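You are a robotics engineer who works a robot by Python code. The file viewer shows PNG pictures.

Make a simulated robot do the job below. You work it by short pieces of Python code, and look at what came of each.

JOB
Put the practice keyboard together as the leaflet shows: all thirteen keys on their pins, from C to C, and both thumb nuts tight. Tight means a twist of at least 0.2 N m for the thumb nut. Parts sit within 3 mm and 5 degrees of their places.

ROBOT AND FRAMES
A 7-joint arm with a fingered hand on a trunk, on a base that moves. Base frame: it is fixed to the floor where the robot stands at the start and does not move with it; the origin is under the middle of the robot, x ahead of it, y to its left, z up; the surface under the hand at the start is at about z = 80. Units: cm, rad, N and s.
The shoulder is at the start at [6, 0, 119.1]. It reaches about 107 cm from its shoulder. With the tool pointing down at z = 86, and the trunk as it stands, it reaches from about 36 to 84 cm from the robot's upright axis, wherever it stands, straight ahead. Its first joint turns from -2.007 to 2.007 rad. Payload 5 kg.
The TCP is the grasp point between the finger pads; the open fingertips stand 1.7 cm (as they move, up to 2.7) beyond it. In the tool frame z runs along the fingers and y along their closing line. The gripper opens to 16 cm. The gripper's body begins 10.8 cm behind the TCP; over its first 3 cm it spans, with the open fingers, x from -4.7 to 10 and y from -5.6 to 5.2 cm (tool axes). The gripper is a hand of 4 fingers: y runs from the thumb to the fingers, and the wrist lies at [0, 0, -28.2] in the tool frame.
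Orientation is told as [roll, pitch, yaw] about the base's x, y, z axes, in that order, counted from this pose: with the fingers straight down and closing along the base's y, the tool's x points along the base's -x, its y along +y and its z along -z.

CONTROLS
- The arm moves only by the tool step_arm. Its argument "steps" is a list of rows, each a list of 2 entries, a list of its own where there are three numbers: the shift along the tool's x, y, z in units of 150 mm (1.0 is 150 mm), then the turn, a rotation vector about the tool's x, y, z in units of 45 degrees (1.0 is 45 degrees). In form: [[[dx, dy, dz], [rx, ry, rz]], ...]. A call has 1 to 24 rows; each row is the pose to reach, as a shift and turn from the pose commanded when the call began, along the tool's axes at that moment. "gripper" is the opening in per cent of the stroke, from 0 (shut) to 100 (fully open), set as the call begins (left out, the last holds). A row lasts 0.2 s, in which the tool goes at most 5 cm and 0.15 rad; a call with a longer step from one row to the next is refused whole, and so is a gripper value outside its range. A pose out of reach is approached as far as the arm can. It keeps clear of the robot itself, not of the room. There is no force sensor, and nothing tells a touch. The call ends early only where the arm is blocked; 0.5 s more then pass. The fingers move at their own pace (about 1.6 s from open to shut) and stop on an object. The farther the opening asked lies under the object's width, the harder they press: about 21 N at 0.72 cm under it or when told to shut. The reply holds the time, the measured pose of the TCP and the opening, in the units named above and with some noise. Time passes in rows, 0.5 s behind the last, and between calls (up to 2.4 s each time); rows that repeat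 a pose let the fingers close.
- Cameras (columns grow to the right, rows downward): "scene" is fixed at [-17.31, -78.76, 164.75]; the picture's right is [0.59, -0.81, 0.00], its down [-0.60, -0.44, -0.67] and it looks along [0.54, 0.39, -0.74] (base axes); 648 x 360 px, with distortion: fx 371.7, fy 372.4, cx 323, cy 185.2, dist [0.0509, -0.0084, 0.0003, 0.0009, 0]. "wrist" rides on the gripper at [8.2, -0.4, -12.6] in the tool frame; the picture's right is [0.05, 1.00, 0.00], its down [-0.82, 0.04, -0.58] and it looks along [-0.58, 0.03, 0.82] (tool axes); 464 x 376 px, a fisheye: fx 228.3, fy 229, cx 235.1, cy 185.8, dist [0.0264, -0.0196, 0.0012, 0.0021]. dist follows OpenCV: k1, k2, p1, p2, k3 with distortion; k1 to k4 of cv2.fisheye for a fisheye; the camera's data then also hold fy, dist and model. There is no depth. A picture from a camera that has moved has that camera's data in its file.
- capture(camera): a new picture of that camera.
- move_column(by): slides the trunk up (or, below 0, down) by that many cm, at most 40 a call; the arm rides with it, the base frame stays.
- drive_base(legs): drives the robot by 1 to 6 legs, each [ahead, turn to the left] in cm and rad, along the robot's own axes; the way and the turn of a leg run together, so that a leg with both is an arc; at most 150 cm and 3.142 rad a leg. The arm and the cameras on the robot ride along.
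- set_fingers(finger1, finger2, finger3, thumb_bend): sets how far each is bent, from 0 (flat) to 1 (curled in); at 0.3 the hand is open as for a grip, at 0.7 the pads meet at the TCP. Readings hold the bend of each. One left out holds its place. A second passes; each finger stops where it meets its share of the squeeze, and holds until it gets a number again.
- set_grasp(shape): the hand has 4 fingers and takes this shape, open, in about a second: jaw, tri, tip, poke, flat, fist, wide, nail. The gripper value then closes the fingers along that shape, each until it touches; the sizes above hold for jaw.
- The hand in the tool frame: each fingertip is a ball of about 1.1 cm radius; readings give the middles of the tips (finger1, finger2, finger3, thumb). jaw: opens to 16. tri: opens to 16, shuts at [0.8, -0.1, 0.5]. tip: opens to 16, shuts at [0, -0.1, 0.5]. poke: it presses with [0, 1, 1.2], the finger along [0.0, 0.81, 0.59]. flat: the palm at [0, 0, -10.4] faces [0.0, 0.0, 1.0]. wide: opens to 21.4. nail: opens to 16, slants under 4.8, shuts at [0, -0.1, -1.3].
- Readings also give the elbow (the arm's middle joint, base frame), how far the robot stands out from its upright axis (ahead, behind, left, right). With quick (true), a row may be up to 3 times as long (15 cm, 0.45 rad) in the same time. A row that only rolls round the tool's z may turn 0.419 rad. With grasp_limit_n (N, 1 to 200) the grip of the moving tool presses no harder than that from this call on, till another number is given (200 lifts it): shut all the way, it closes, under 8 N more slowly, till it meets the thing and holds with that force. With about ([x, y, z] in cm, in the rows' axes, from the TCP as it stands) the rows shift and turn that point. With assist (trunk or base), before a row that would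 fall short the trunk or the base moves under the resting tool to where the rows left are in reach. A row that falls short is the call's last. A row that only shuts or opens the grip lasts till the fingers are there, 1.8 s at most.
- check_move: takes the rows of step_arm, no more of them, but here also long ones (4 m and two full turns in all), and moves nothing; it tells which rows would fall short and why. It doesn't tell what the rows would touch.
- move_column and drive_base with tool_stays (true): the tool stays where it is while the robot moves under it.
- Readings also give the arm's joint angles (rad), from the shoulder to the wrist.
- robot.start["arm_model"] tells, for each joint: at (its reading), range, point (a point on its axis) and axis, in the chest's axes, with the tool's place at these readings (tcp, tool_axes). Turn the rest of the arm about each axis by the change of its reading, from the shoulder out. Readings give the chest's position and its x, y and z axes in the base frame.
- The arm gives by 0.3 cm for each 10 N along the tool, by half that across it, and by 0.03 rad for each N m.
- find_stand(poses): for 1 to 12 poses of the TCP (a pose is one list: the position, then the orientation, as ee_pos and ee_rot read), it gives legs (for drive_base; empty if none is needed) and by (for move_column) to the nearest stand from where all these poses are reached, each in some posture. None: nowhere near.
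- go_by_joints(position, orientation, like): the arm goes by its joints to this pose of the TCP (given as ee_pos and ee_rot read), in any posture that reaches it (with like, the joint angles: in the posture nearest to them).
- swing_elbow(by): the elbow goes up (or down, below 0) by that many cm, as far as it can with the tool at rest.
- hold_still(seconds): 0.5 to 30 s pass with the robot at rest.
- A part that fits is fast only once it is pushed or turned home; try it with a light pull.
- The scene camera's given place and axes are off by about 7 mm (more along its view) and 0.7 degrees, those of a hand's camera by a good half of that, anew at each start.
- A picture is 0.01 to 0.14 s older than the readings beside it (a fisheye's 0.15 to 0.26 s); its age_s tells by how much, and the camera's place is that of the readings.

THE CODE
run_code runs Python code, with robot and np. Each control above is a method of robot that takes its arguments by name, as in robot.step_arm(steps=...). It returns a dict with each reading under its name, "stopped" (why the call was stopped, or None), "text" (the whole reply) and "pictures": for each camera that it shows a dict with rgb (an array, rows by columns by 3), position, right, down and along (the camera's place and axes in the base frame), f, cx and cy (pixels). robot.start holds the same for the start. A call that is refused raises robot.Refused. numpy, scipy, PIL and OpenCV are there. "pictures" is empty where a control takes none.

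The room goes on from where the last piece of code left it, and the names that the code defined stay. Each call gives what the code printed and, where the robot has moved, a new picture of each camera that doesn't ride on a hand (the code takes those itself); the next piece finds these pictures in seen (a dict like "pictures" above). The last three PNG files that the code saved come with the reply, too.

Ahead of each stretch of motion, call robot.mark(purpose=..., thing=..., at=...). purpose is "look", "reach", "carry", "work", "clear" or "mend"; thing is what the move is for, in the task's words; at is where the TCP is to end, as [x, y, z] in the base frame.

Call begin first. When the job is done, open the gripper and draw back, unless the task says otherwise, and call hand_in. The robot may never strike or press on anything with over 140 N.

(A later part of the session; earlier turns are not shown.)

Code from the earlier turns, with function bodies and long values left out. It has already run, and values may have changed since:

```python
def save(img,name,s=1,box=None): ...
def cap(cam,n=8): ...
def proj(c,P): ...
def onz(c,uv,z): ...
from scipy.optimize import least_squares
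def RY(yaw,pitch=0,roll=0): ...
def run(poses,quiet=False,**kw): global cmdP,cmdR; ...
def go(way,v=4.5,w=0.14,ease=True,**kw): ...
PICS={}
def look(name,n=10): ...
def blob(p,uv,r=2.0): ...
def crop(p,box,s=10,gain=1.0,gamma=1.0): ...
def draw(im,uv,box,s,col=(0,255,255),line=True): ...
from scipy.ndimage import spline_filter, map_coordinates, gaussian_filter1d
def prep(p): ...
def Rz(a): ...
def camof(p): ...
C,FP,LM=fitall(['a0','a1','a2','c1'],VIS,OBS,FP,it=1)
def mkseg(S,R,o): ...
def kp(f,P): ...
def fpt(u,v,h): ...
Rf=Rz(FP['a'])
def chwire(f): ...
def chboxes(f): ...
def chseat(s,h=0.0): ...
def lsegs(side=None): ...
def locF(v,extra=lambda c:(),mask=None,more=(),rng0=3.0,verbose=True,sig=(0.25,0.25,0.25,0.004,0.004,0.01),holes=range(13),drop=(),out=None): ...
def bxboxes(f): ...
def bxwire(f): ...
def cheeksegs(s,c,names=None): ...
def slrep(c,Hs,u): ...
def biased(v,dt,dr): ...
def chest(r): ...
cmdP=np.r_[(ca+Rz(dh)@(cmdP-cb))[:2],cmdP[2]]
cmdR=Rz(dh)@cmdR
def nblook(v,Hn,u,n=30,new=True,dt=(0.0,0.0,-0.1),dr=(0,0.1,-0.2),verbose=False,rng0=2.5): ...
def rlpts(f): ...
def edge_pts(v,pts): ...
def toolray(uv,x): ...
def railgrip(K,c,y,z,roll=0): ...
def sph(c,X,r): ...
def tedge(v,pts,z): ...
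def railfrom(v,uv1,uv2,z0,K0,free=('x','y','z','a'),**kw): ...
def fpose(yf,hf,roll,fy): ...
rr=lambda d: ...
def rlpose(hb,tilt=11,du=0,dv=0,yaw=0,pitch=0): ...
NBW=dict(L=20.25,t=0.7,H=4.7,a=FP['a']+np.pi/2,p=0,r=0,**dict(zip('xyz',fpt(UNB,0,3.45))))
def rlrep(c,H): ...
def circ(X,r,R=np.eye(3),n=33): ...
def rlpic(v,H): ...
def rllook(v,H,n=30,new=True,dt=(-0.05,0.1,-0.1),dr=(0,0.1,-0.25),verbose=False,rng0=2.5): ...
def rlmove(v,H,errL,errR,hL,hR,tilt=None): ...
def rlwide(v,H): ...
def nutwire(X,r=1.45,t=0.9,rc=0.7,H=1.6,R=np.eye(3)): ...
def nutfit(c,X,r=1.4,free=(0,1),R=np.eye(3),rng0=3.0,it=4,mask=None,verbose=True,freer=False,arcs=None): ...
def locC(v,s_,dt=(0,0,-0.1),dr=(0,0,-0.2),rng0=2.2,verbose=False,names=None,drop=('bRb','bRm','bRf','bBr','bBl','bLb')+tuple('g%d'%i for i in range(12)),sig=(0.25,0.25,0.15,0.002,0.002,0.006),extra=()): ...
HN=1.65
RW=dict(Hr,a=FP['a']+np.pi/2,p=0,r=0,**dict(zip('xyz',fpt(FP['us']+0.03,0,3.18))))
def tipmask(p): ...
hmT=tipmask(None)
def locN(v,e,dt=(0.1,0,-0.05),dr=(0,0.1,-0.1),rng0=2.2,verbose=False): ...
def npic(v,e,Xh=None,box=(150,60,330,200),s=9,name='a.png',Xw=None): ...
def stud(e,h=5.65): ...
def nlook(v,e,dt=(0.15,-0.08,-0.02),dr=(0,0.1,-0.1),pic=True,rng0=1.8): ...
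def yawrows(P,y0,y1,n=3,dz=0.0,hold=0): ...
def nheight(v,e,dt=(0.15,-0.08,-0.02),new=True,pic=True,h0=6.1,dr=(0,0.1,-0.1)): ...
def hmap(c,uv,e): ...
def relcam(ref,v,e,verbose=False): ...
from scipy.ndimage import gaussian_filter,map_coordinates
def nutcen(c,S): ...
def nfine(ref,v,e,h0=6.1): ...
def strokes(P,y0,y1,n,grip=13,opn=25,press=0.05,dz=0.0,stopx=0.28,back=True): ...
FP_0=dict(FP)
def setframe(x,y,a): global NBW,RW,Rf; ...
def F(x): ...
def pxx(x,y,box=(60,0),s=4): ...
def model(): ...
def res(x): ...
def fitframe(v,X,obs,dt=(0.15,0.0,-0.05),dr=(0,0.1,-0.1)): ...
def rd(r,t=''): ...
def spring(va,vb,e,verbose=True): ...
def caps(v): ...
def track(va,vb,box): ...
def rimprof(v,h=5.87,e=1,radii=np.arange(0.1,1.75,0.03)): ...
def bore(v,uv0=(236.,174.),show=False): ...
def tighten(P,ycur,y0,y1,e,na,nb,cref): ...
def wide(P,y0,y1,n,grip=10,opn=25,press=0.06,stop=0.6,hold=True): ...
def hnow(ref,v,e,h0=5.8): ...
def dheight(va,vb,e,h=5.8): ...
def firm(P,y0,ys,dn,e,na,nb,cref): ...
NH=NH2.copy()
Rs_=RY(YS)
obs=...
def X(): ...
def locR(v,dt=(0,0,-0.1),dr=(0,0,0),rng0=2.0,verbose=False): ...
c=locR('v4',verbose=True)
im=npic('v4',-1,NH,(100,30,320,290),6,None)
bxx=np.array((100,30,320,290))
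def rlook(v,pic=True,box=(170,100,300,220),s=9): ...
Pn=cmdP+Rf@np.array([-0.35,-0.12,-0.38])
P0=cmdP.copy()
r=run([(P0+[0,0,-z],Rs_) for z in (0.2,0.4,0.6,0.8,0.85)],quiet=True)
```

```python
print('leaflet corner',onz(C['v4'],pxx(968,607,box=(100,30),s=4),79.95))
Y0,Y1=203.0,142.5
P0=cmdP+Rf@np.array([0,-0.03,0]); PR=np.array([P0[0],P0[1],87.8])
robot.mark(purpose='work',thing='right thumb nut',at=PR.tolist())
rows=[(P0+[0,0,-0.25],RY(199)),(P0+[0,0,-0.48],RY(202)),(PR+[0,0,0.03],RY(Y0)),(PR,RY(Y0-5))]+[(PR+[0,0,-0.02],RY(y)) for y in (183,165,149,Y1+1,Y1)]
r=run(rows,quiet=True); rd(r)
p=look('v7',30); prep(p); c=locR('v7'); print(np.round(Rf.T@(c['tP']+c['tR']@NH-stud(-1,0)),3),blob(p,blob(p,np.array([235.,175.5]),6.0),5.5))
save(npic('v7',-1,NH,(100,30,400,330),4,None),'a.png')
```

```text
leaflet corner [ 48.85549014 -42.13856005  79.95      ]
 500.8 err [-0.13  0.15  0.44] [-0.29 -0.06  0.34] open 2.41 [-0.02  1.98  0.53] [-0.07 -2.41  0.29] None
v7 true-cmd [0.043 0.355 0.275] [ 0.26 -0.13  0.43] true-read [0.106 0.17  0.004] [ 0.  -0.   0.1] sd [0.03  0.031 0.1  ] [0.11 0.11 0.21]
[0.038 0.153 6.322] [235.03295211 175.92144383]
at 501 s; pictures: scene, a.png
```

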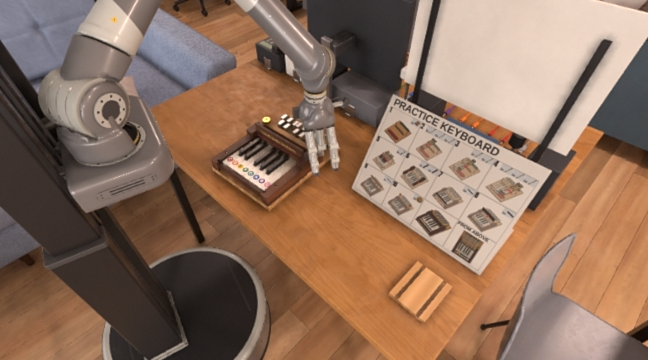

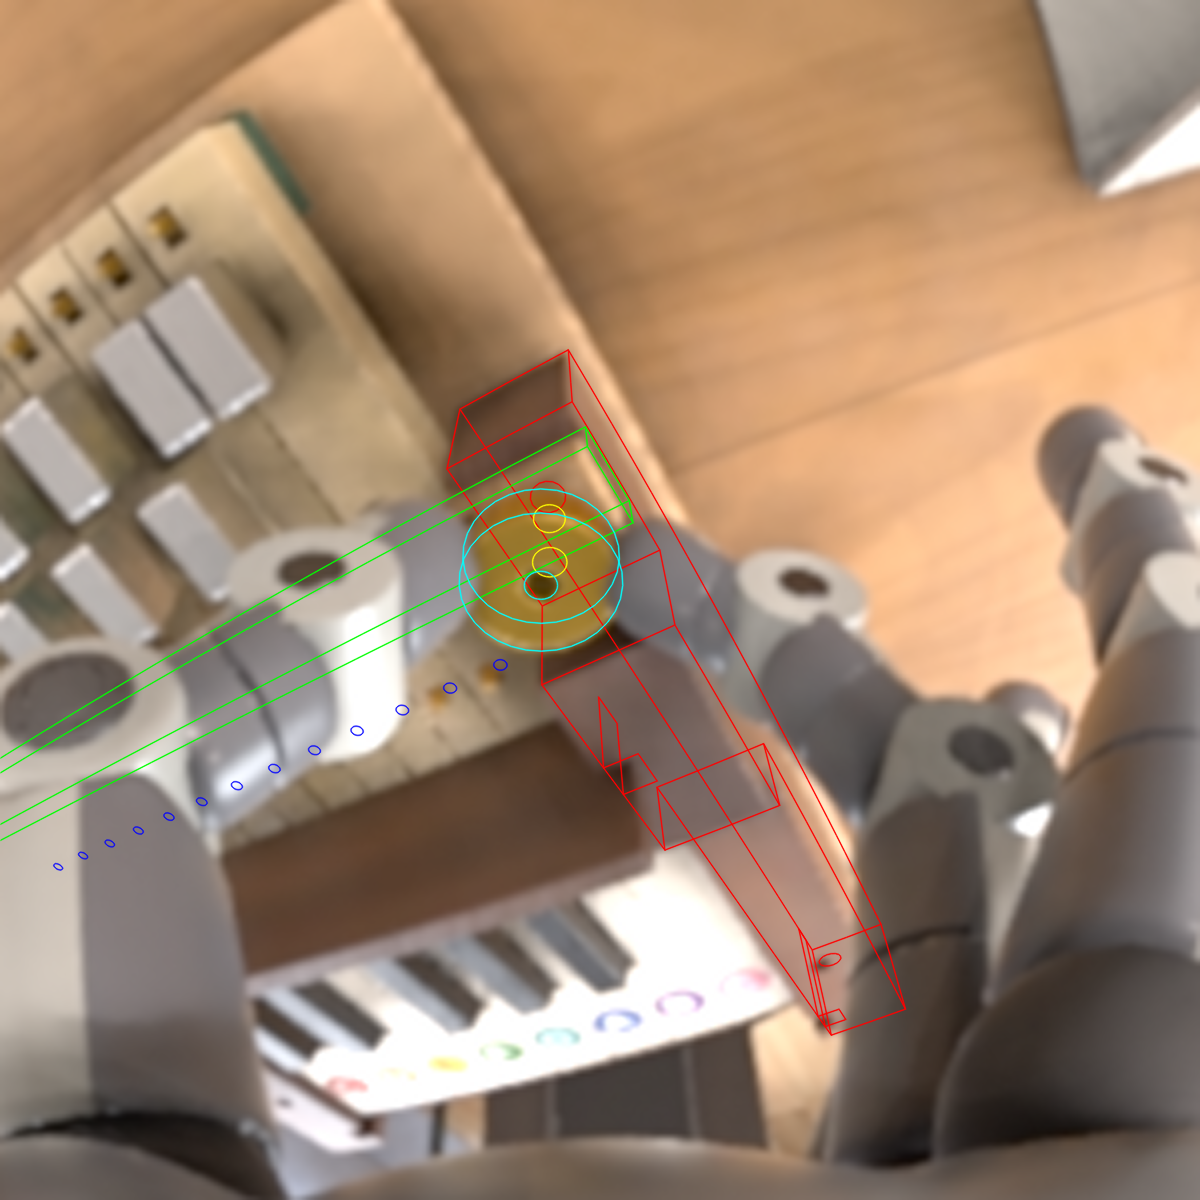

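```python
E0=np.array([-0.13,0.17,0.2]); PRo=PR+[0,0,0.17]
r=run([(cmdP.copy(),cmdR.copy()),(PRo,RY(Y1+5))]+[(PRo,RY(y)) for y in (166,186,200,Y0,Y0)],gripper=25,quiet=True); rd(r)
p=look('v8',30); prep(p); c=locR('v8'); nfine('v8','v8',-1,6.2)
print(np.round(Rf.T@(c['tP']+c['tR']@NH*[1,1,1]-stud(-1,0)),3))
bx=np.array((170,100,300,220)); save(np.hstack([npic('v8',-1,None,bx,7,None),crop(c,bx,7,1.5,0.75)]),'a.png')
```

```text
503.5 err [-0.15  0.22  0.2 ] [-0.11  0.34  0.01] open 4.09 [0.   3.03 0.62] [ 0.02 -3.23  0.38] None
v8 true-cmd [-0.194  0.294 -0.039] [ 0.29 -0.23 -0.06] true-read [-0.032  0.045 -0.077] [ 0.05  0.05 -0.07] sd [0.023 0.015 0.025] [0.11 0.12 0.09]
v8 bore h 6.236 rim h 6.427 lat -0.141
[-0.079  0.07   6.198]
at 504 s; pictures: scene, a.png
```

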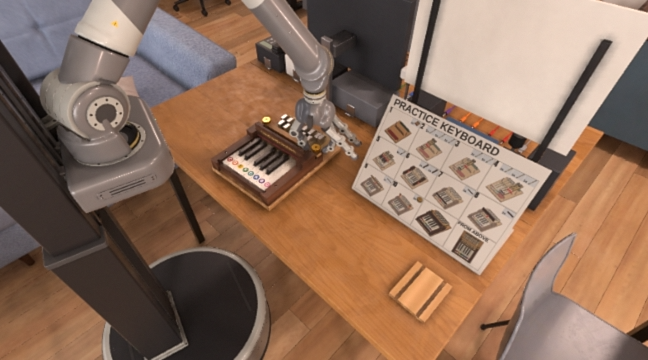

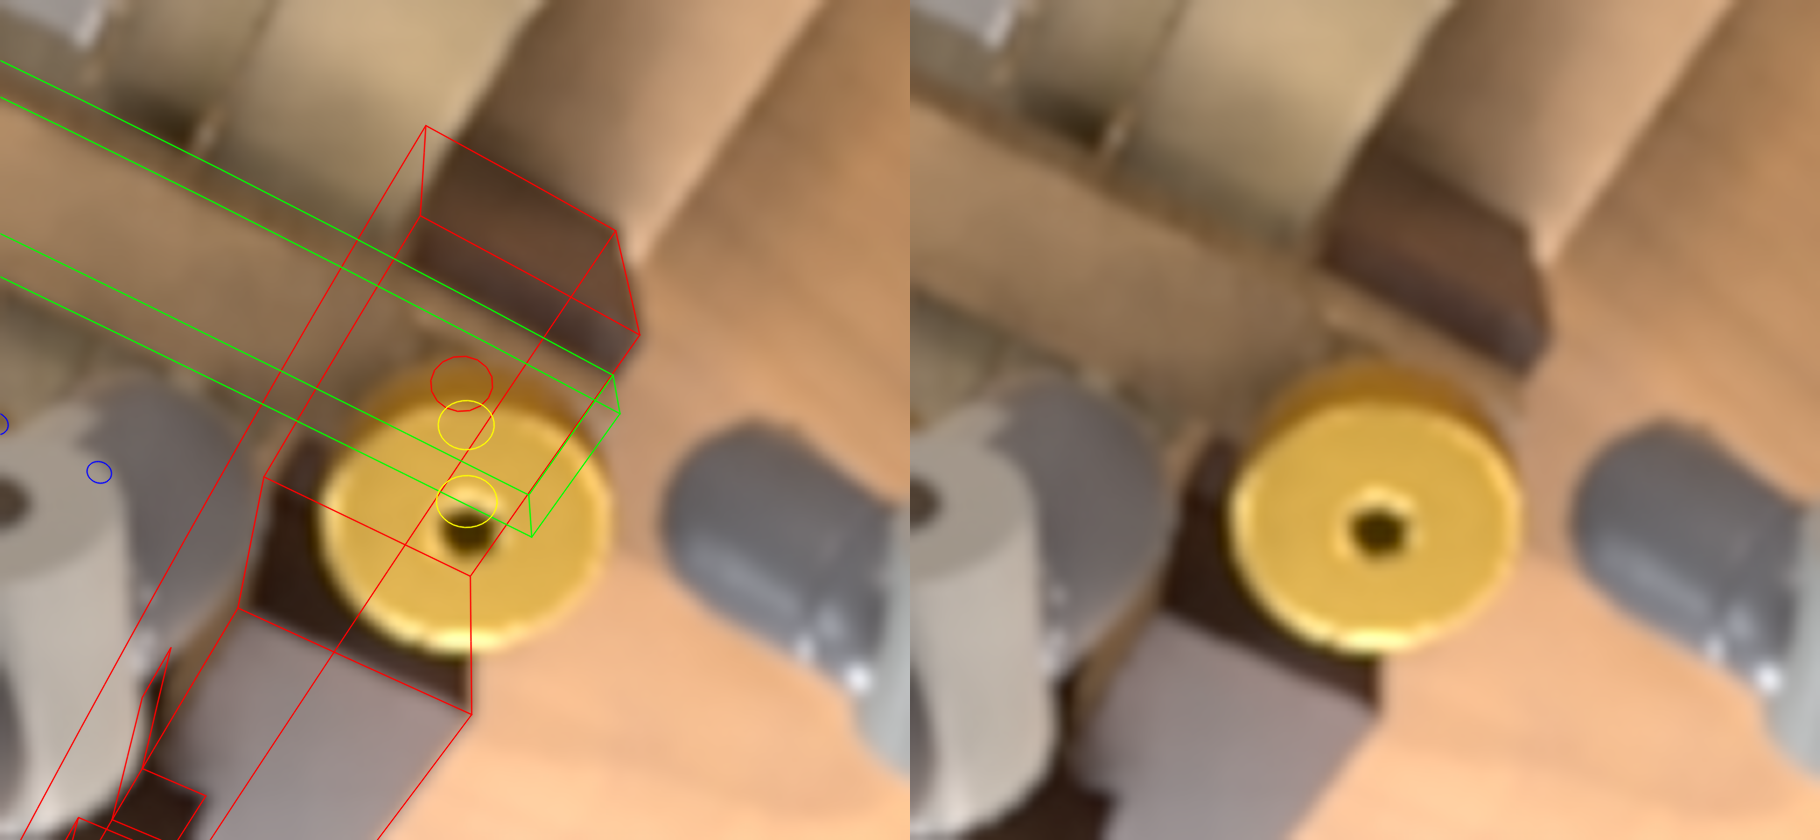

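```python
PRo=PRo+Rf@np.array([0.06,-0.06,0.0])+[0,0,0.06]
def dh2(va,vb,e,h):
    ca,cb=C[va],C[vb]; S=stud(e,h); g=np.arange(-1.6,1.61,0.04); U,V=np.meshgrid(g,g); r=np.hypot(U,V); out=[]
    def ch(p):
        I=np.log(p['rgb']+8); return spline_filter(gaussian_filter(I[...,1]-I[...,2],0.7),3)
    A,B=ch(PICS[va]),ch(PICS[vb]); d=(S-ca['position'])[:2]; d/=np.linalg.norm(d); lat=np.array([-d[1],d[0],0])
    for m in ((r>1.0)&(r<1.6)&(U*d[0]+V*d[1]>0.2),(r>1.0)&(r<1.6)):
        X=S+np.c_[U[m],V[m],0*U[m]]; sm=lambda I,uv:map_coordinates(I,uv[:,::-1].T,order=3,prefilter=False); a=sm(A,proj(ca,X))
        s=min((least_squares(lambda x:x[2]*sm(B,proj(cb,X+[0,0,x[0]]+lat*x[1]))+x[3]-a,[h0,0,1,0],x_scale=[.05,.05,1,1]) for h0 in (0,-0.2,-0.4)),key=lambda s:s.cost); out.append(np.round(s.x[:2],3).tolist())
    print(va,vb,'dh,lat: far rim',out[0],'whole rim',out[1]); return out
def hR(v,ref='v8',prev=None):
    look(v,30); prep(PICS[v]); c=locR(v); print('tcp',np.round(Rf.T@(c['tP']+c['tR']@(NH*[1,1,0])-stud(-1,0)),3)); nfine(ref,v,-1,6.0); C[v]=relcam(ref,v,-1); dh2(ref,v,-1,6.22)
    bx=np.array((205,142,267,200)); save(np.hstack([crop(PICS[k],bx,10,1.3,0.8) for k in (ref,prev or ref,v)]),'a.png')
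if not wide(PRo,Y0,Y1,6,grip=13,press=0.14): hR('v9')
```

```text
s0 505.6 err [-0.18  0.29  0.24] [-0.29 -0.17 -0.46] open 2.31 [-0.04  2.02  0.6 ] [-0.02 -2.4   0.36] None
  b 507.7 err [-0.15  0.4   0.3 ] [-0.23  0.34  0.3 ] open 3.96 [0.   3.11 0.67] [ 0.02 -3.28  0.39] None
s1 509.6 err [-0.03  0.27  0.35] [-0.34 -0.17 -0.29] open 2.3 [-0.05  2.06  0.59] [-0.08 -2.43  0.41] None
  b 511.7 err [-0.2   0.14  0.23] [-0.11 -0.06  0.12] open 4.07 [0.01 3.04 0.66] [-0.01 -3.2   0.37] None
s2 513.8 err [-0.3   0.31  0.3 ] [-0.23 -0.29 -0.41] open 2.37 [-0.06  1.98  0.65] [ 0.   -2.37  0.3 ] None
  b 515.9 err [-0.04  0.15  0.22] [-0.17  0.06  0.35] open 3.98 [0.01 3.06 0.63] [ 0.01 -3.3   0.45] None
s3 518.0 err [-0.35  0.37  0.33] [-0.4  -0.06 -0.46] open 2.34 [0.01 1.98 0.45] [-0.01 -2.38  0.4 ] None
  b 520.1 err [-0.16  0.32  0.21] [-0.11  0.    0.3 ] open 3.84 [-0.02  2.95  0.67] [-0.04 -3.17  0.39] None
s4 522.0 err [-0.11  0.37  0.25] [-0.17 -0.17 -0.46] open 2.32 [0.09 1.97 0.53] [ 0.07 -2.46  0.37] None
  b 524.1 err [-0.18  0.32  0.33] [-0.06  0.29  0.24] open 3.97 [-0.01  3.08  0.58] [-0.01 -3.23  0.43] None
s5 526.2 err [-0.27  0.23  0.36] [-0.34 -0.34 -0.18] open 2.28 [-0.02  1.97  0.56] [-0.03 -2.37  0.46] None
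  b 528.5 err [-0.26  0.22  0.23] [-0.23  0.    0.18] open 4.0 [-0.04  3.    0.63] [ 0.02 -3.18  0.45] None
v9 true-cmd [-0.218  0.273  0.024] [0.25 0.12 0.16] true-read [ 0.009  0.004 -0.074] [ 0.04  0.03 -0.03] sd [0.019 0.015 0.024] [0.11 0.11 0.09]
tcp [-0.041 -0.014  6.527]
[-0.025  0.008  0.01 ] [-0.09 -0.08 -0.01] 3359
v9 bore h 6.150 rim h 5.857 lat 0.027
v8 v9 dh,lat: far rim [-0.09, -0.021] whole rim [-0.086, -0.022]
at 529 s; pictures: scene, a.png
```

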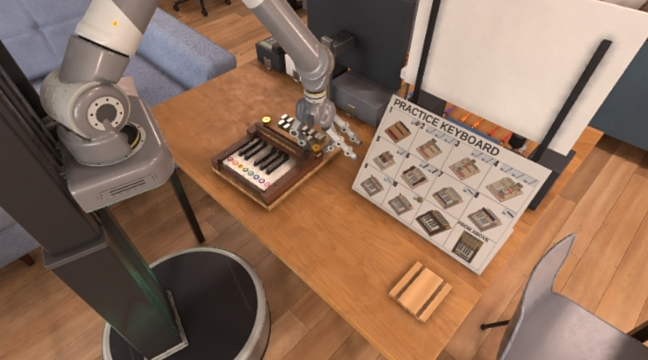

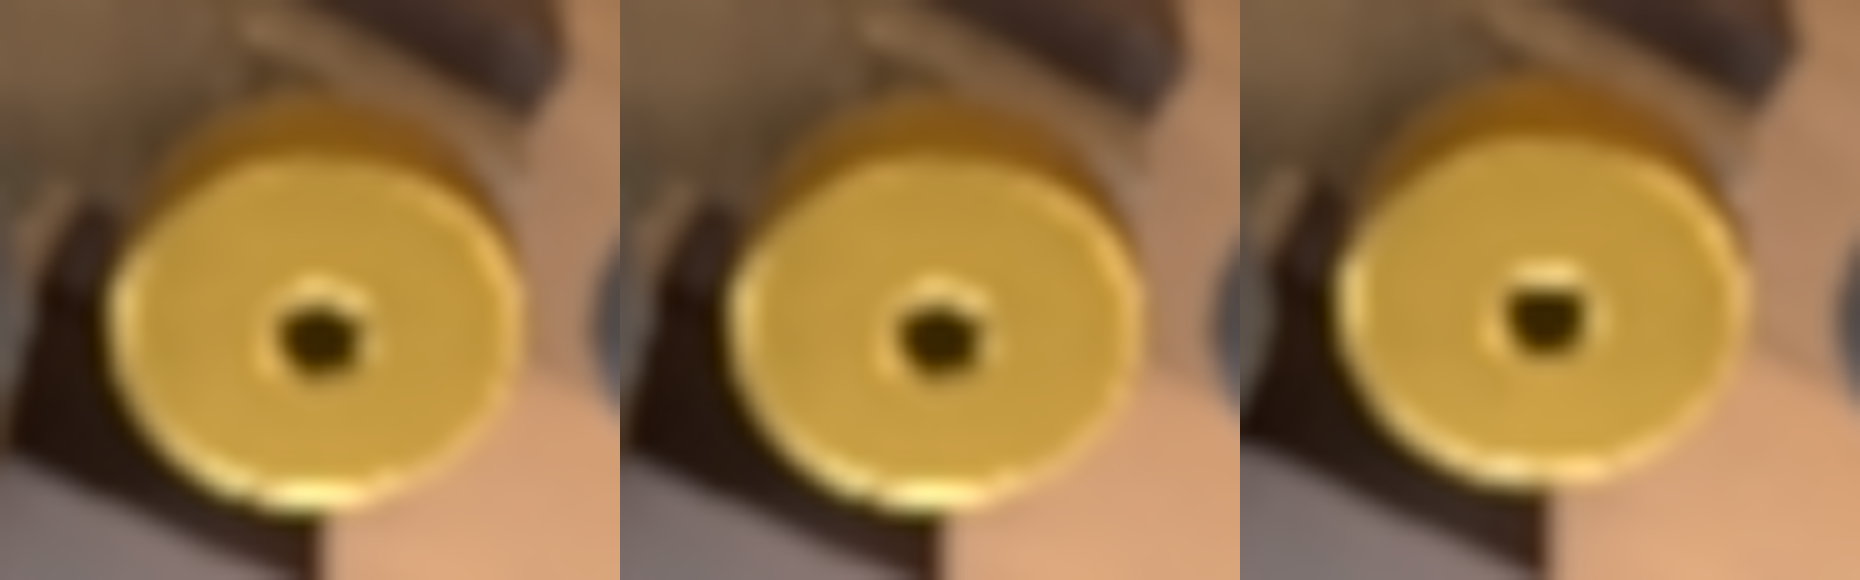

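```python
def wide(P,y0,y1,n,grip=10,opn=25,press=0.06,stop=0.5,hold=True):
    for i in range(n):
        rows=[(cmdP.copy(),cmdR.copy())]+[(P+[0,0,-press*a],RY(y0+(y1-y0)*t)) for a,t in ((0.8,0.3),(1,0.68),(1,1.0))]
        r=run(rows,gripper=grip,quiet=True); e=rd(r,'s%d'%i); d=np.array(r['ee_pos'])-cmdP-E0
        if r['stopped'] or e[2]>stop or np.linalg.norm(d[:2])>0.42 or d[2]>0.5: print('resistance'); return True
        r=run([(cmdP.copy(),cmdR.copy())]+[(P,RY(y1+(y0-y1)*t)) for t in (0.3,0.68,1.0)]+[(P,RY(y0))]*(hold and i==n-1),gripper=opn,quiet=True)
        e=(np.degrees(r['ee_rot'][2])-y0+180)%360-180; d=np.array(r['ee_pos'])-cmdP-E0
        if r['stopped'] or not -0.45<e<1.0 or np.linalg.norm(d[:2])>0.42: rd(r,'caught'); return True
    return False
E0=np.array([-0.18,0.28,0.25])
if not wide(PRo,Y0,Y1,12,grip=13,press=0.12): hR('v10',prev='v9')
```

```text
s0 530.6 err [-0.2   0.25  0.3 ] [-0.34 -0.17 -0.41] open 2.28 [0.06 2.02 0.61] [ 0.07 -2.46  0.36] None
s1 534.6 err [-0.22  0.33  0.22] [-0.23 -0.06 -0.23] open 2.27 [-0.04  2.12  0.65] [-0.07 -2.4   0.39] None
s2 538.6 err [-0.14  0.34  0.28] [-0.06 -0.29 -0.41] open 2.34 [-0.04  2.1   0.55] [-0.01 -2.48  0.3 ] None
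s3 542.9 err [-0.17  0.31  0.3 ] [-0.4  -0.17 -0.12] open 2.39 [0.05 1.97 0.39] [ 0.   -2.26  0.36] None
s4 546.9 err [-0.16  0.41  0.29] [-0.29 -0.23 -0.35] open 2.37 [-0.03  2.01  0.62] [-0.02 -2.32  0.35] None
s5 551.1 err [-0.11  0.29  0.4 ] [-0.29  0.06 -0.52] open 2.4 [0.08 2.01 0.66] [ 0.01 -2.38  0.31] None
s6 555.3 err [-0.13  0.3   0.37] [-0.34 -0.29 -0.12] open 2.4 [0.01 1.99 0.68] [-0.04 -2.42  0.26] None
s7 559.5 err [-0.24  0.15  0.27] [-0.17 -0.23 -0.29] open 2.39 [-0.05  1.99  0.62] [-0.08 -2.42  0.24] None
s8 563.7 err [-0.18  0.35  0.23] [-0.17  0.06 -0.35] open 2.43 [0.02 2.09 0.44] [-0.01 -2.3   0.31] None
s9 567.7 err [-0.17  0.27  0.22] [-0.46 -0.11 -0.06] open 2.28 [0.05 2.07 0.61] [-0.02 -2.36  0.4 ] None
s10 571.7 err [-0.15  0.27  0.31] [-0.06 -0.11 -0.29] open 2.51 [0.01 2.06 0.55] [ 0.03 -2.42  0.36] None
s11 575.9 err [-0.18  0.36  0.23] [-0.34 -0.17 -0.58] open 2.35 [0.   2.03 0.48] [ 0.   -2.37  0.44] None
v10 true-cmd [-0.198  0.28  -0.01 ] [0.27 0.14 0.26] true-read [ 0.011 -0.094 -0.092] [ 0.01  0.03 -0.1 ] sd [0.022 0.014 0.024] [0.1  0.12 0.09]
tcp [-2.100e-02 -6.000e-03  6.493e+00]
[-0.013  0.022  0.043] [-0.23 -0.12  0.03] 3359
v10 bore h 6.018 rim h 6.130 lat -0.169
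v8 v10 dh,lat: far rim [-0.292, -0.027] whole rim [-0.283, -0.021]
at 578 s; pictures: scene, a.png
```

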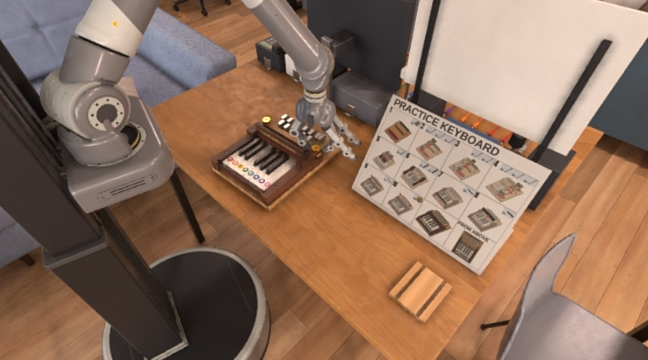

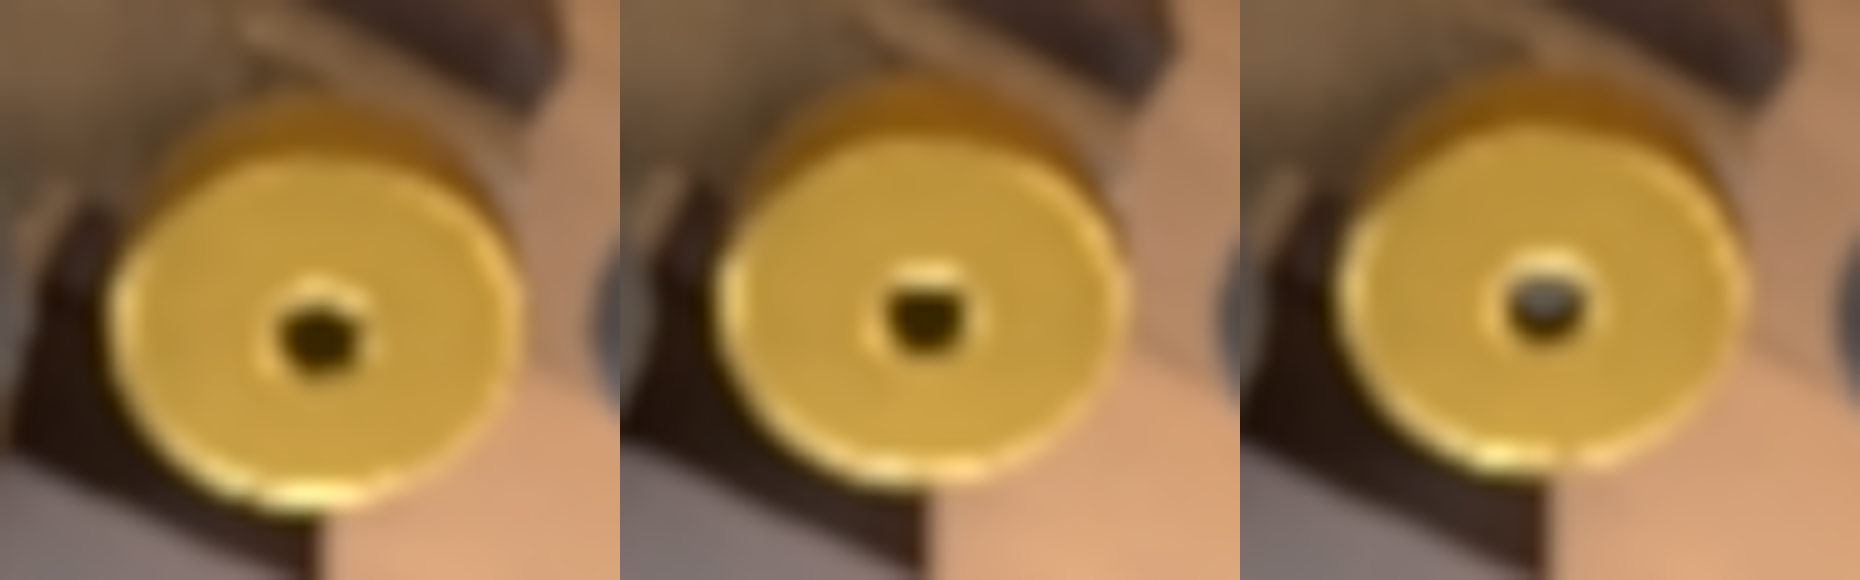

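```python
PRo=PRo+[0,0,-0.02]
if not wide(PRo,Y0,Y1,10,grip=13,press=0.12,stop=0.25): hR('v11',prev='v10')
```

```text
s0 580.1 err [-0.22  0.27  0.22] [-0.34 -0.11 -0.18] open 2.35 [-0.01  1.95  0.62] [-0.08 -2.45  0.29] None
s1 584.1 err [-0.19  0.37  0.28] [-0.46 -0.06 -0.35] open 2.38 [-0.01  1.96  0.55] [-0.06 -2.38  0.39] None
s2 588.3 err [-0.27  0.25  0.33] [-0.17 -0.4  -0.06] open 2.41 [0.04 2.13 0.55] [-0.02 -2.23  0.4 ] None
s3 592.5 err [-0.17  0.27  0.35] [-0.29 -0.17 -0.23] open 2.41 [-0.04  1.97  0.56] [-0.03 -2.42  0.42] None
s4 596.8 err [-0.19  0.24  0.25] [-0.46  0.11 -0.29] open 2.29 [0.05 1.99 0.65] [-0.03 -2.42  0.47] None
s5 601.0 err [-0.25  0.36  0.28] [-0.34 -0.06 -0.06] open 2.41 [0.03 2.15 0.66] [-0.04 -2.45  0.43] None
s6 605.2 err [-0.17  0.38  0.39] [-0.29 -0.11  0.45] open 2.5 [0.   1.99 0.47] [ 0.06 -2.24  0.33] None
resistance
at 605 s; pictures: scene
```

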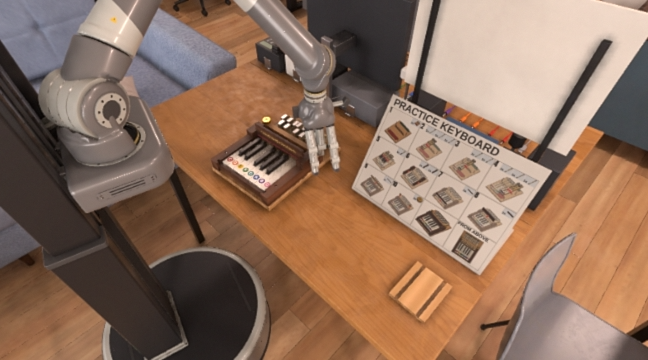

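```python
PT2=np.array([PRo[0],PRo[1],87.8])
r=run([(cmdP.copy(),cmdR.copy()),(PRo,RY(Y1+4)),(PRo,RY(164)),(PRo,RY(182)),(PT2+[0,0,0.08],RY(189)),(PT2,RY(190)),(PT2,RY(190))],gripper=25,grasp_limit_n=200,quiet=True); rd(r,'back')
p=look('v11',30); prep(p); c=locR('v11'); print('tcp',np.round(Rf.T@(c['tP']+c['tR']@(NH*[1,1,0])-stud(-1,0)),3)); nfine('v11','v11',-1,5.8)
bx=np.array((170,100,300,220)); save(np.hstack([npic('v11',-1,None,bx,7,None),crop(c,bx,7,1.5,0.75)]),'a.png')
```

```text
back 607.9 err [-0.29  0.2   0.27] [-0.23 -0.06  0.  ] open 3.95 [-0.02  3.    0.53] [ 0.04 -3.28  0.39] None
v11 true-cmd [-0.134  0.24  -0.02 ] [ 0.27  0.14 -0.28] true-read [ 0.074  0.003 -0.096] [ 0.06  0.05 -0.28] sd [0.024 0.017 0.028] [0.12 0.13 0.1 ]
tcp [ 0.02  -0.05   6.254]
v11 bore h 5.959 rim h 6.047 lat -0.061
at 608 s; pictures: scene, a.png
```

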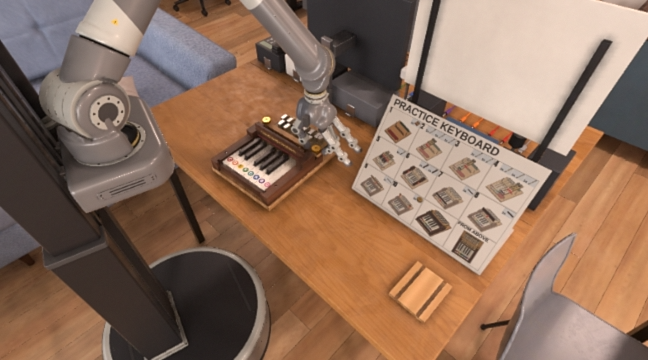

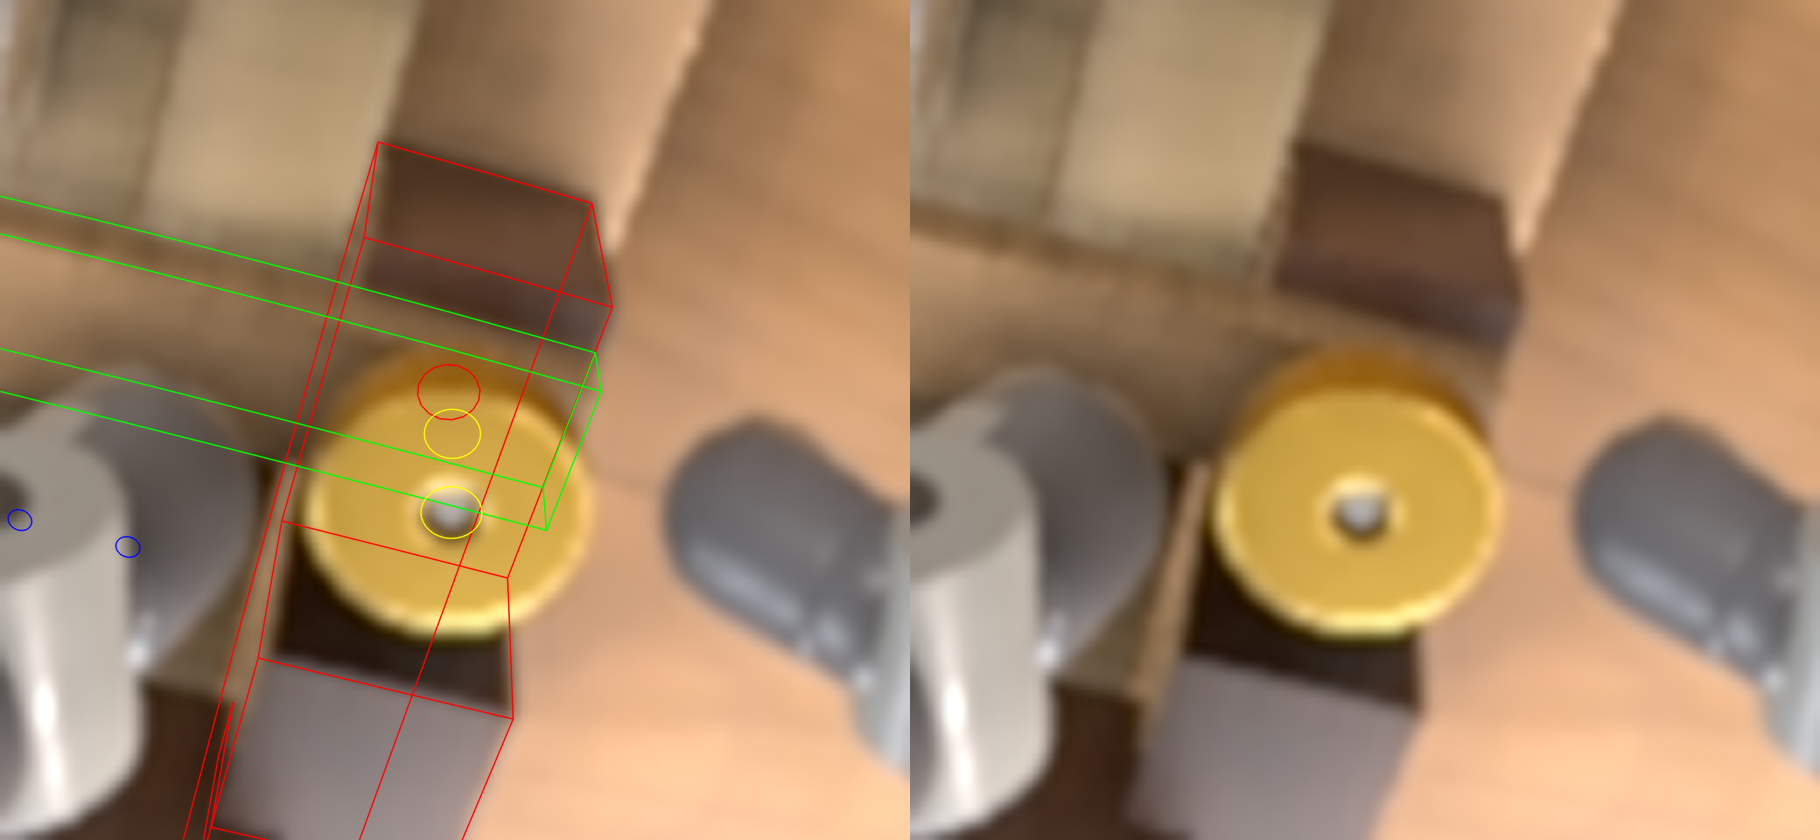

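```python
dn=np.array([0,0,-0.1])
r=run([(PT2,RY(190))]+[(PT2+dn,RY(y)) for y in (188,183,177,172,168.5,166.8,166,165.4,164.8)],gripper=0,quiet=True); rd(r,'turned')
p=look('v12',20); biased('v12',np.array([0,0,-0.2]),np.zeros(3)); C['v12']=camof(p)
r=run([(cmdP.copy(),cmdR.copy())],gripper=25,quiet=True); rd(r,'open')
look('v13',20); spring('v12','v13',-1)
save(np.hstack([crop(PICS[v],np.array((150,100,330,230)),5,1.5,0.75) for v in ('v12','v13')]),'a.png')
```

```text
turned 611.0 err [-0.12  0.43  0.21] [ 0.06 -0.06  0.56] open 2.04 [-0.08  1.97  0.63] [-0.03 -2.31  0.38] None
open 612.5 err [-0.19  0.32  0.26] [0.   0.06 0.04] open 4.01 [-0.02  3.08  0.56] [-0.02 -3.32  0.4 ] None
all 184 [-0.074 -0.076  0.014] [-0.09 -0.05 -0.88] med res 0.12 -> 0.51 Nm
keyb 155 [-0.085 -0.071 -0.041] [ 0.03 -0.18 -0.9 ] med res 0.11 -> 0.52 Nm
at 613 s; pictures: scene, a.png
```

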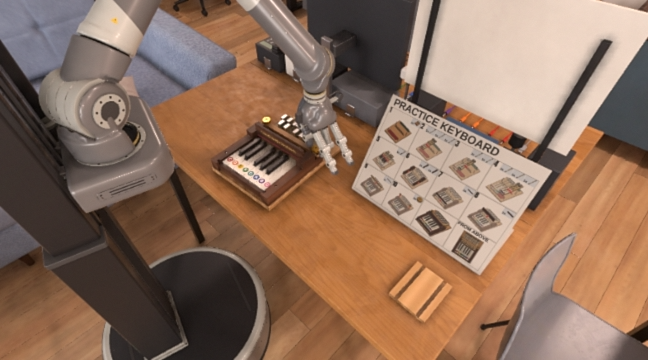

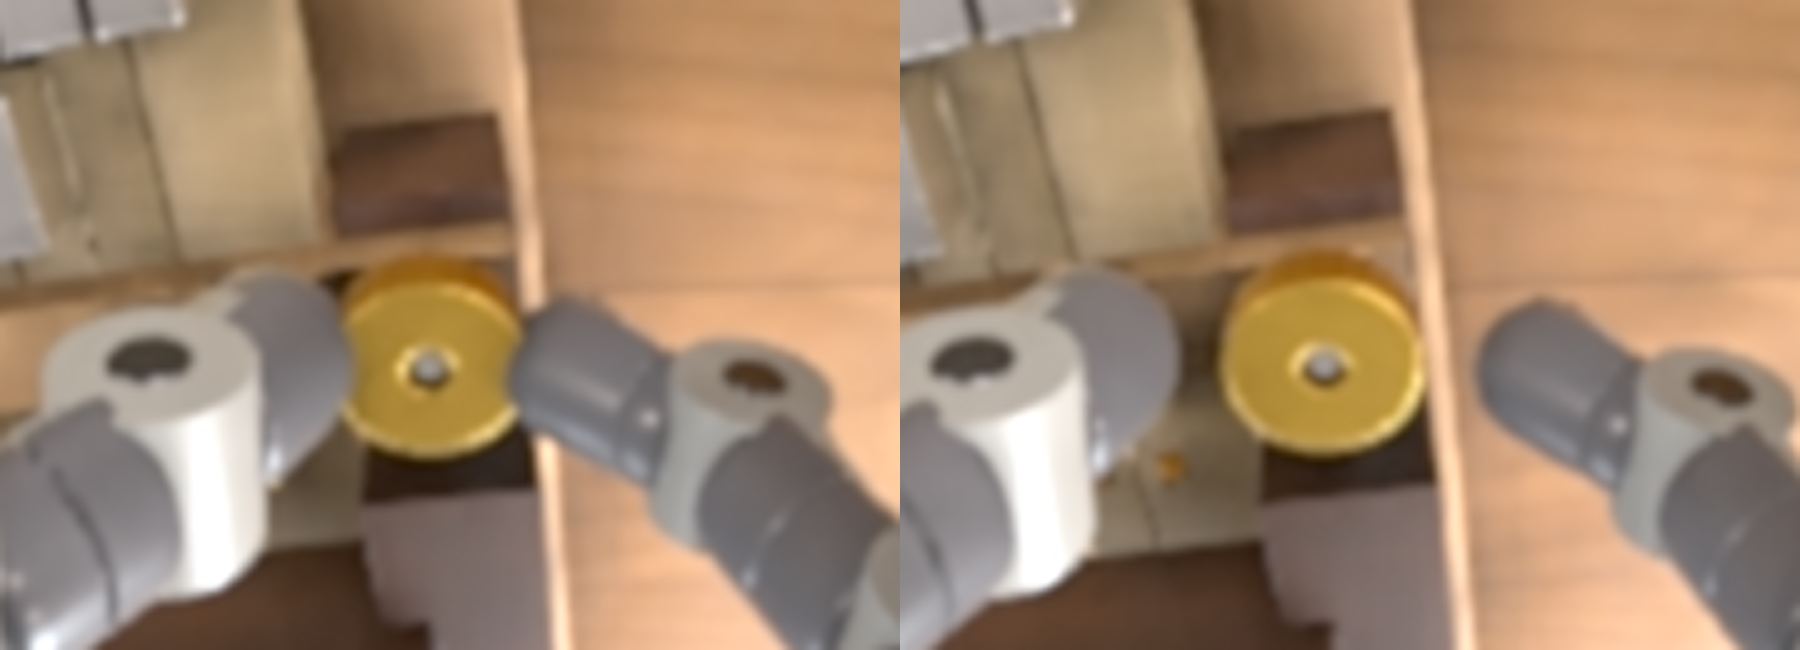

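```python
P0=cmdP.copy(); Pe=np.array([53.,-17.,106.])
robot.mark(purpose='clear',thing='keyboard',at=Pe.tolist())
r=run([(P0+[0,0,z],cmdR.copy()) for z in (0.8,2.3,4.2)],quiet=True); rd(r,'up')
way=[(P0+[0.3,1.5,8.5],RY(167)),(Pe,RY(176))]
r=go(way,v=4,gripper=100)
p=look('v14',30); C['v14']=camof(p)
save(crop(p,np.array([0,0,464,376]),3,1.3,0.8),'a.png')
PICS['S25']=cap('scene',30); save(crop(PICS['S25'],np.array([195,100,355,220]),10,1.25,0.8),'b.png')
```

```text
up 613.6 err [-0.29  0.17  0.28] [0.   0.06 0.04] open 4.01 [-0.02  3.08  0.56] [-0.02 -3.32  0.4 ] None
t 615.3 pos [52.6, -16.92, 106.34] rot [-6.0000e-02  0.0000e+00  1.7596e+02] open 15.81 stop None | err [-0.4   0.08  0.34] [ 0.06 -0.   -0.04] q [-1.0, 0.524, -1.082, 1.941, 0.227, 1.187, 0.574]
at 615 s; pictures: scene, a.png, b.png
```

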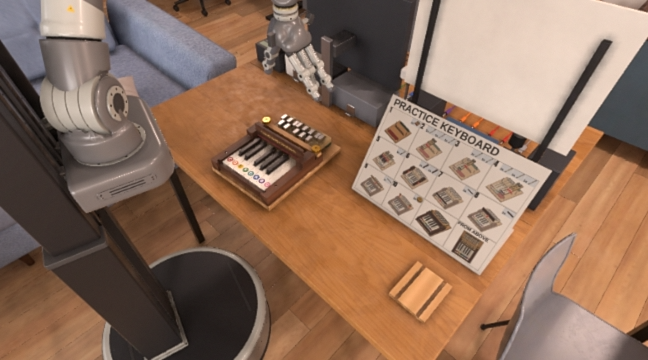

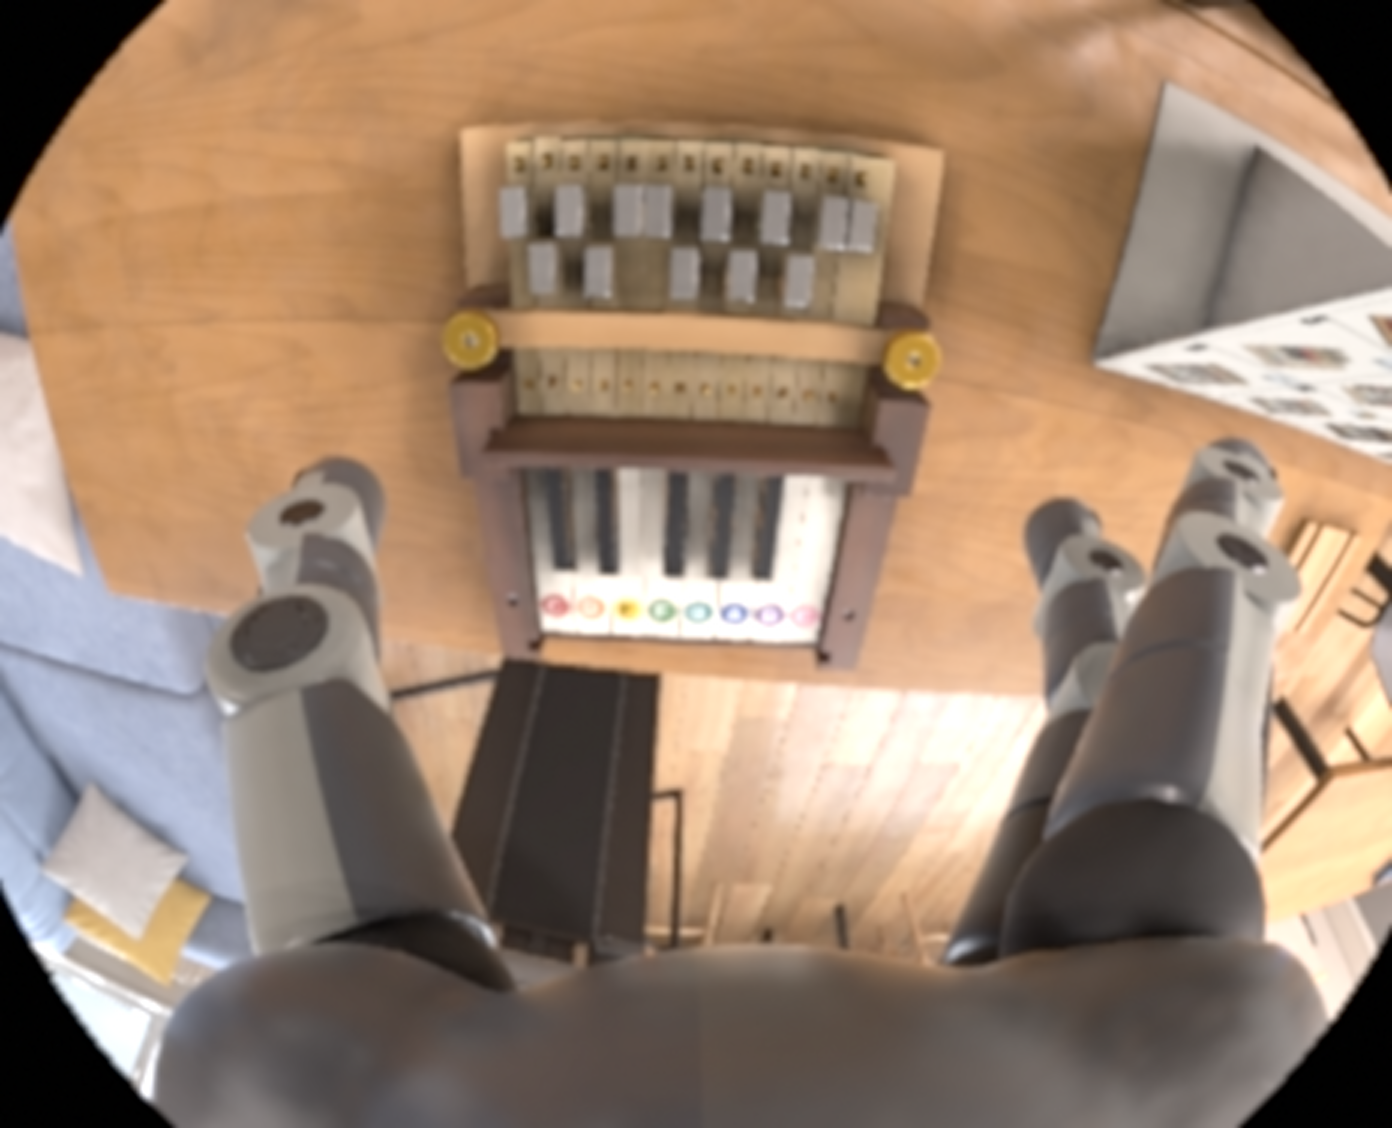

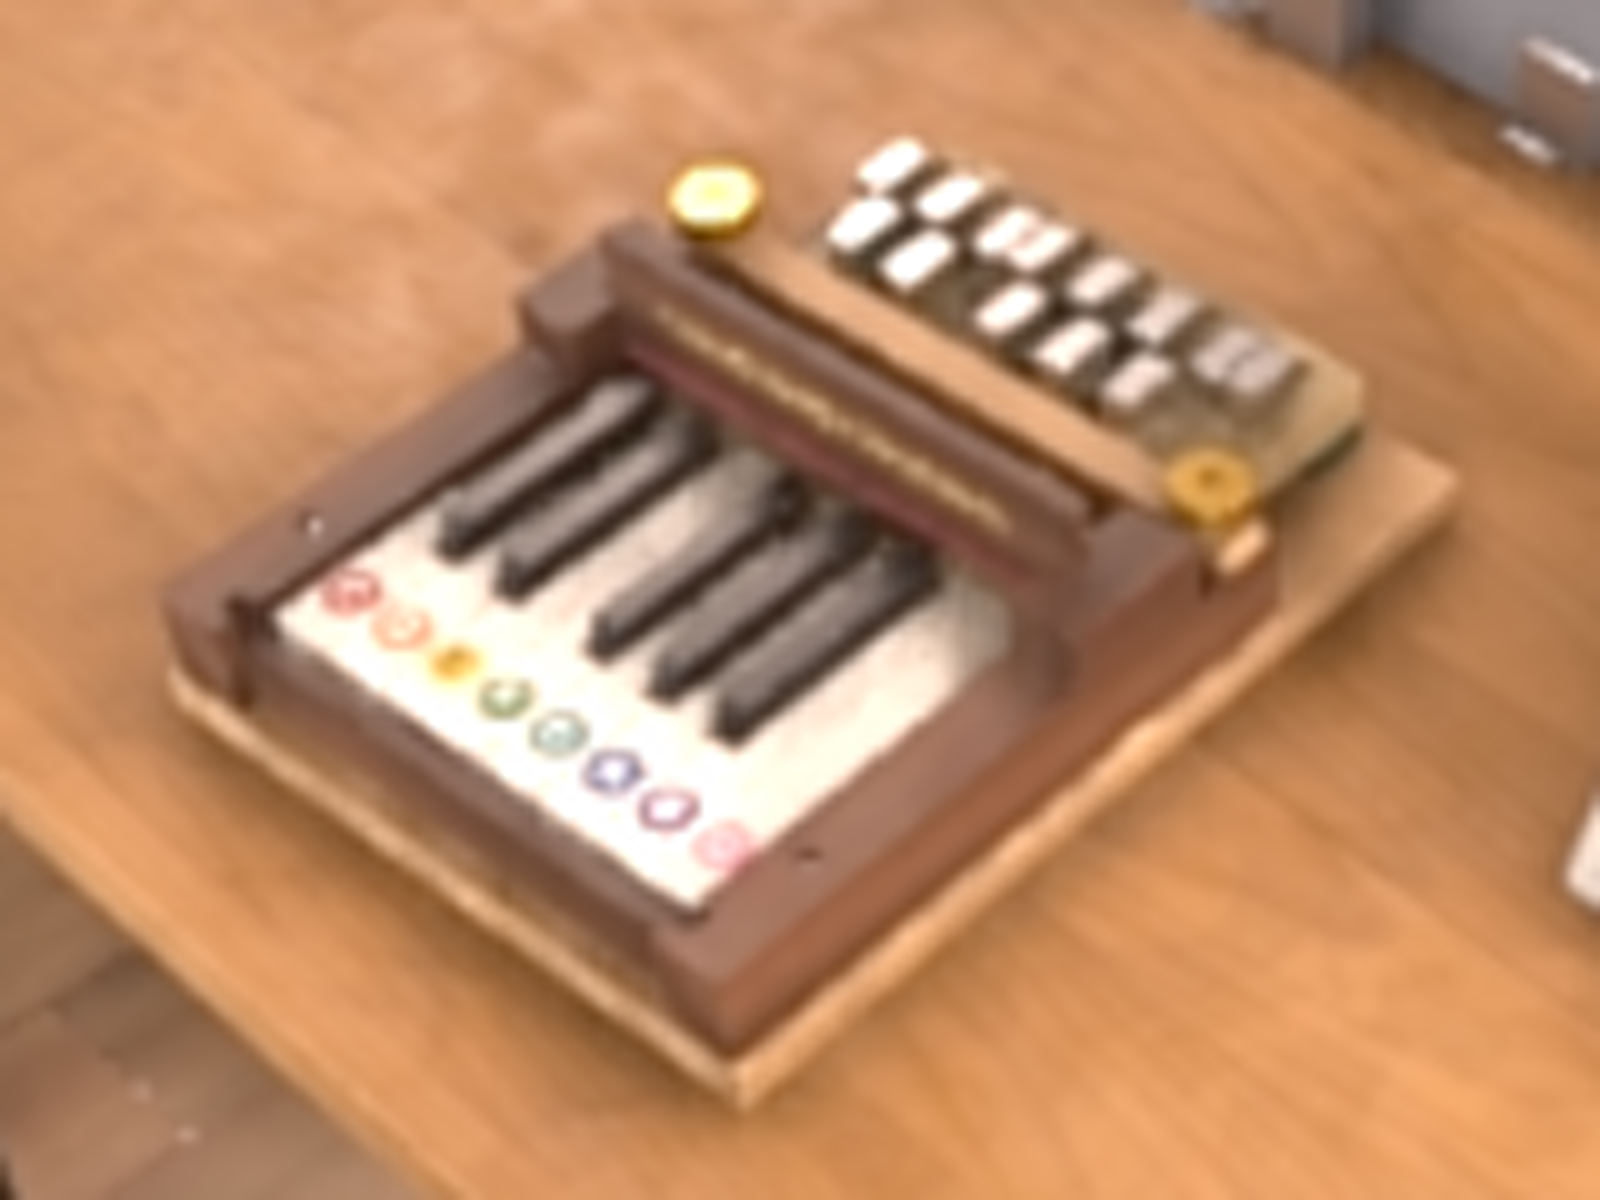

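```python
S0=robot.start['pictures']['scene']['rgb'].astype(np.float32); S=PICS['S25']['rgb']
save(np.vstack([S0,S]),'a.png',2)
save(np.hstack([crop(PICS['S25'],np.array([410,200,500,270]),10,1.15,0.9),crop(PICS['S21'],np.array([203,105,343,214]),6.42,1.25,0.8)[:700]]),'b.png')
# model overlay for the seated parts
cs=C['Ss1']; c=dict(cs,rgb=S); c.pop('_sf',None); bx=np.array([195,100,355,220]); im=crop(c,bx,10,1.25,0.8)
for w_ in list(chwire(chseat(1)))[:2]+list(chwire(chseat(-1)))[:2]+list(bxwire(RW))+list(bxwire(NBW)): draw(im,proj(c,w_),bx,10)
for e in (1,-1): draw(im,proj(c,circ(stud(e,5.78),1.38)),bx,10,(255,0,0))
save(im,'c.png')
print('keyboard moved',np.round(fpt(-3,0,0)[:2]-(np.array([FP_0['x'],FP_0['y']])+Rz(FP_0['a'])[:2,:2]@[-3,0]),2),np.degrees(FP['a']-FP_0['a']))
```

```text
keyboard moved [2.6  0.46] -4.659796377214251
at 615 s; pictures: a.png, b.png, c.png
```

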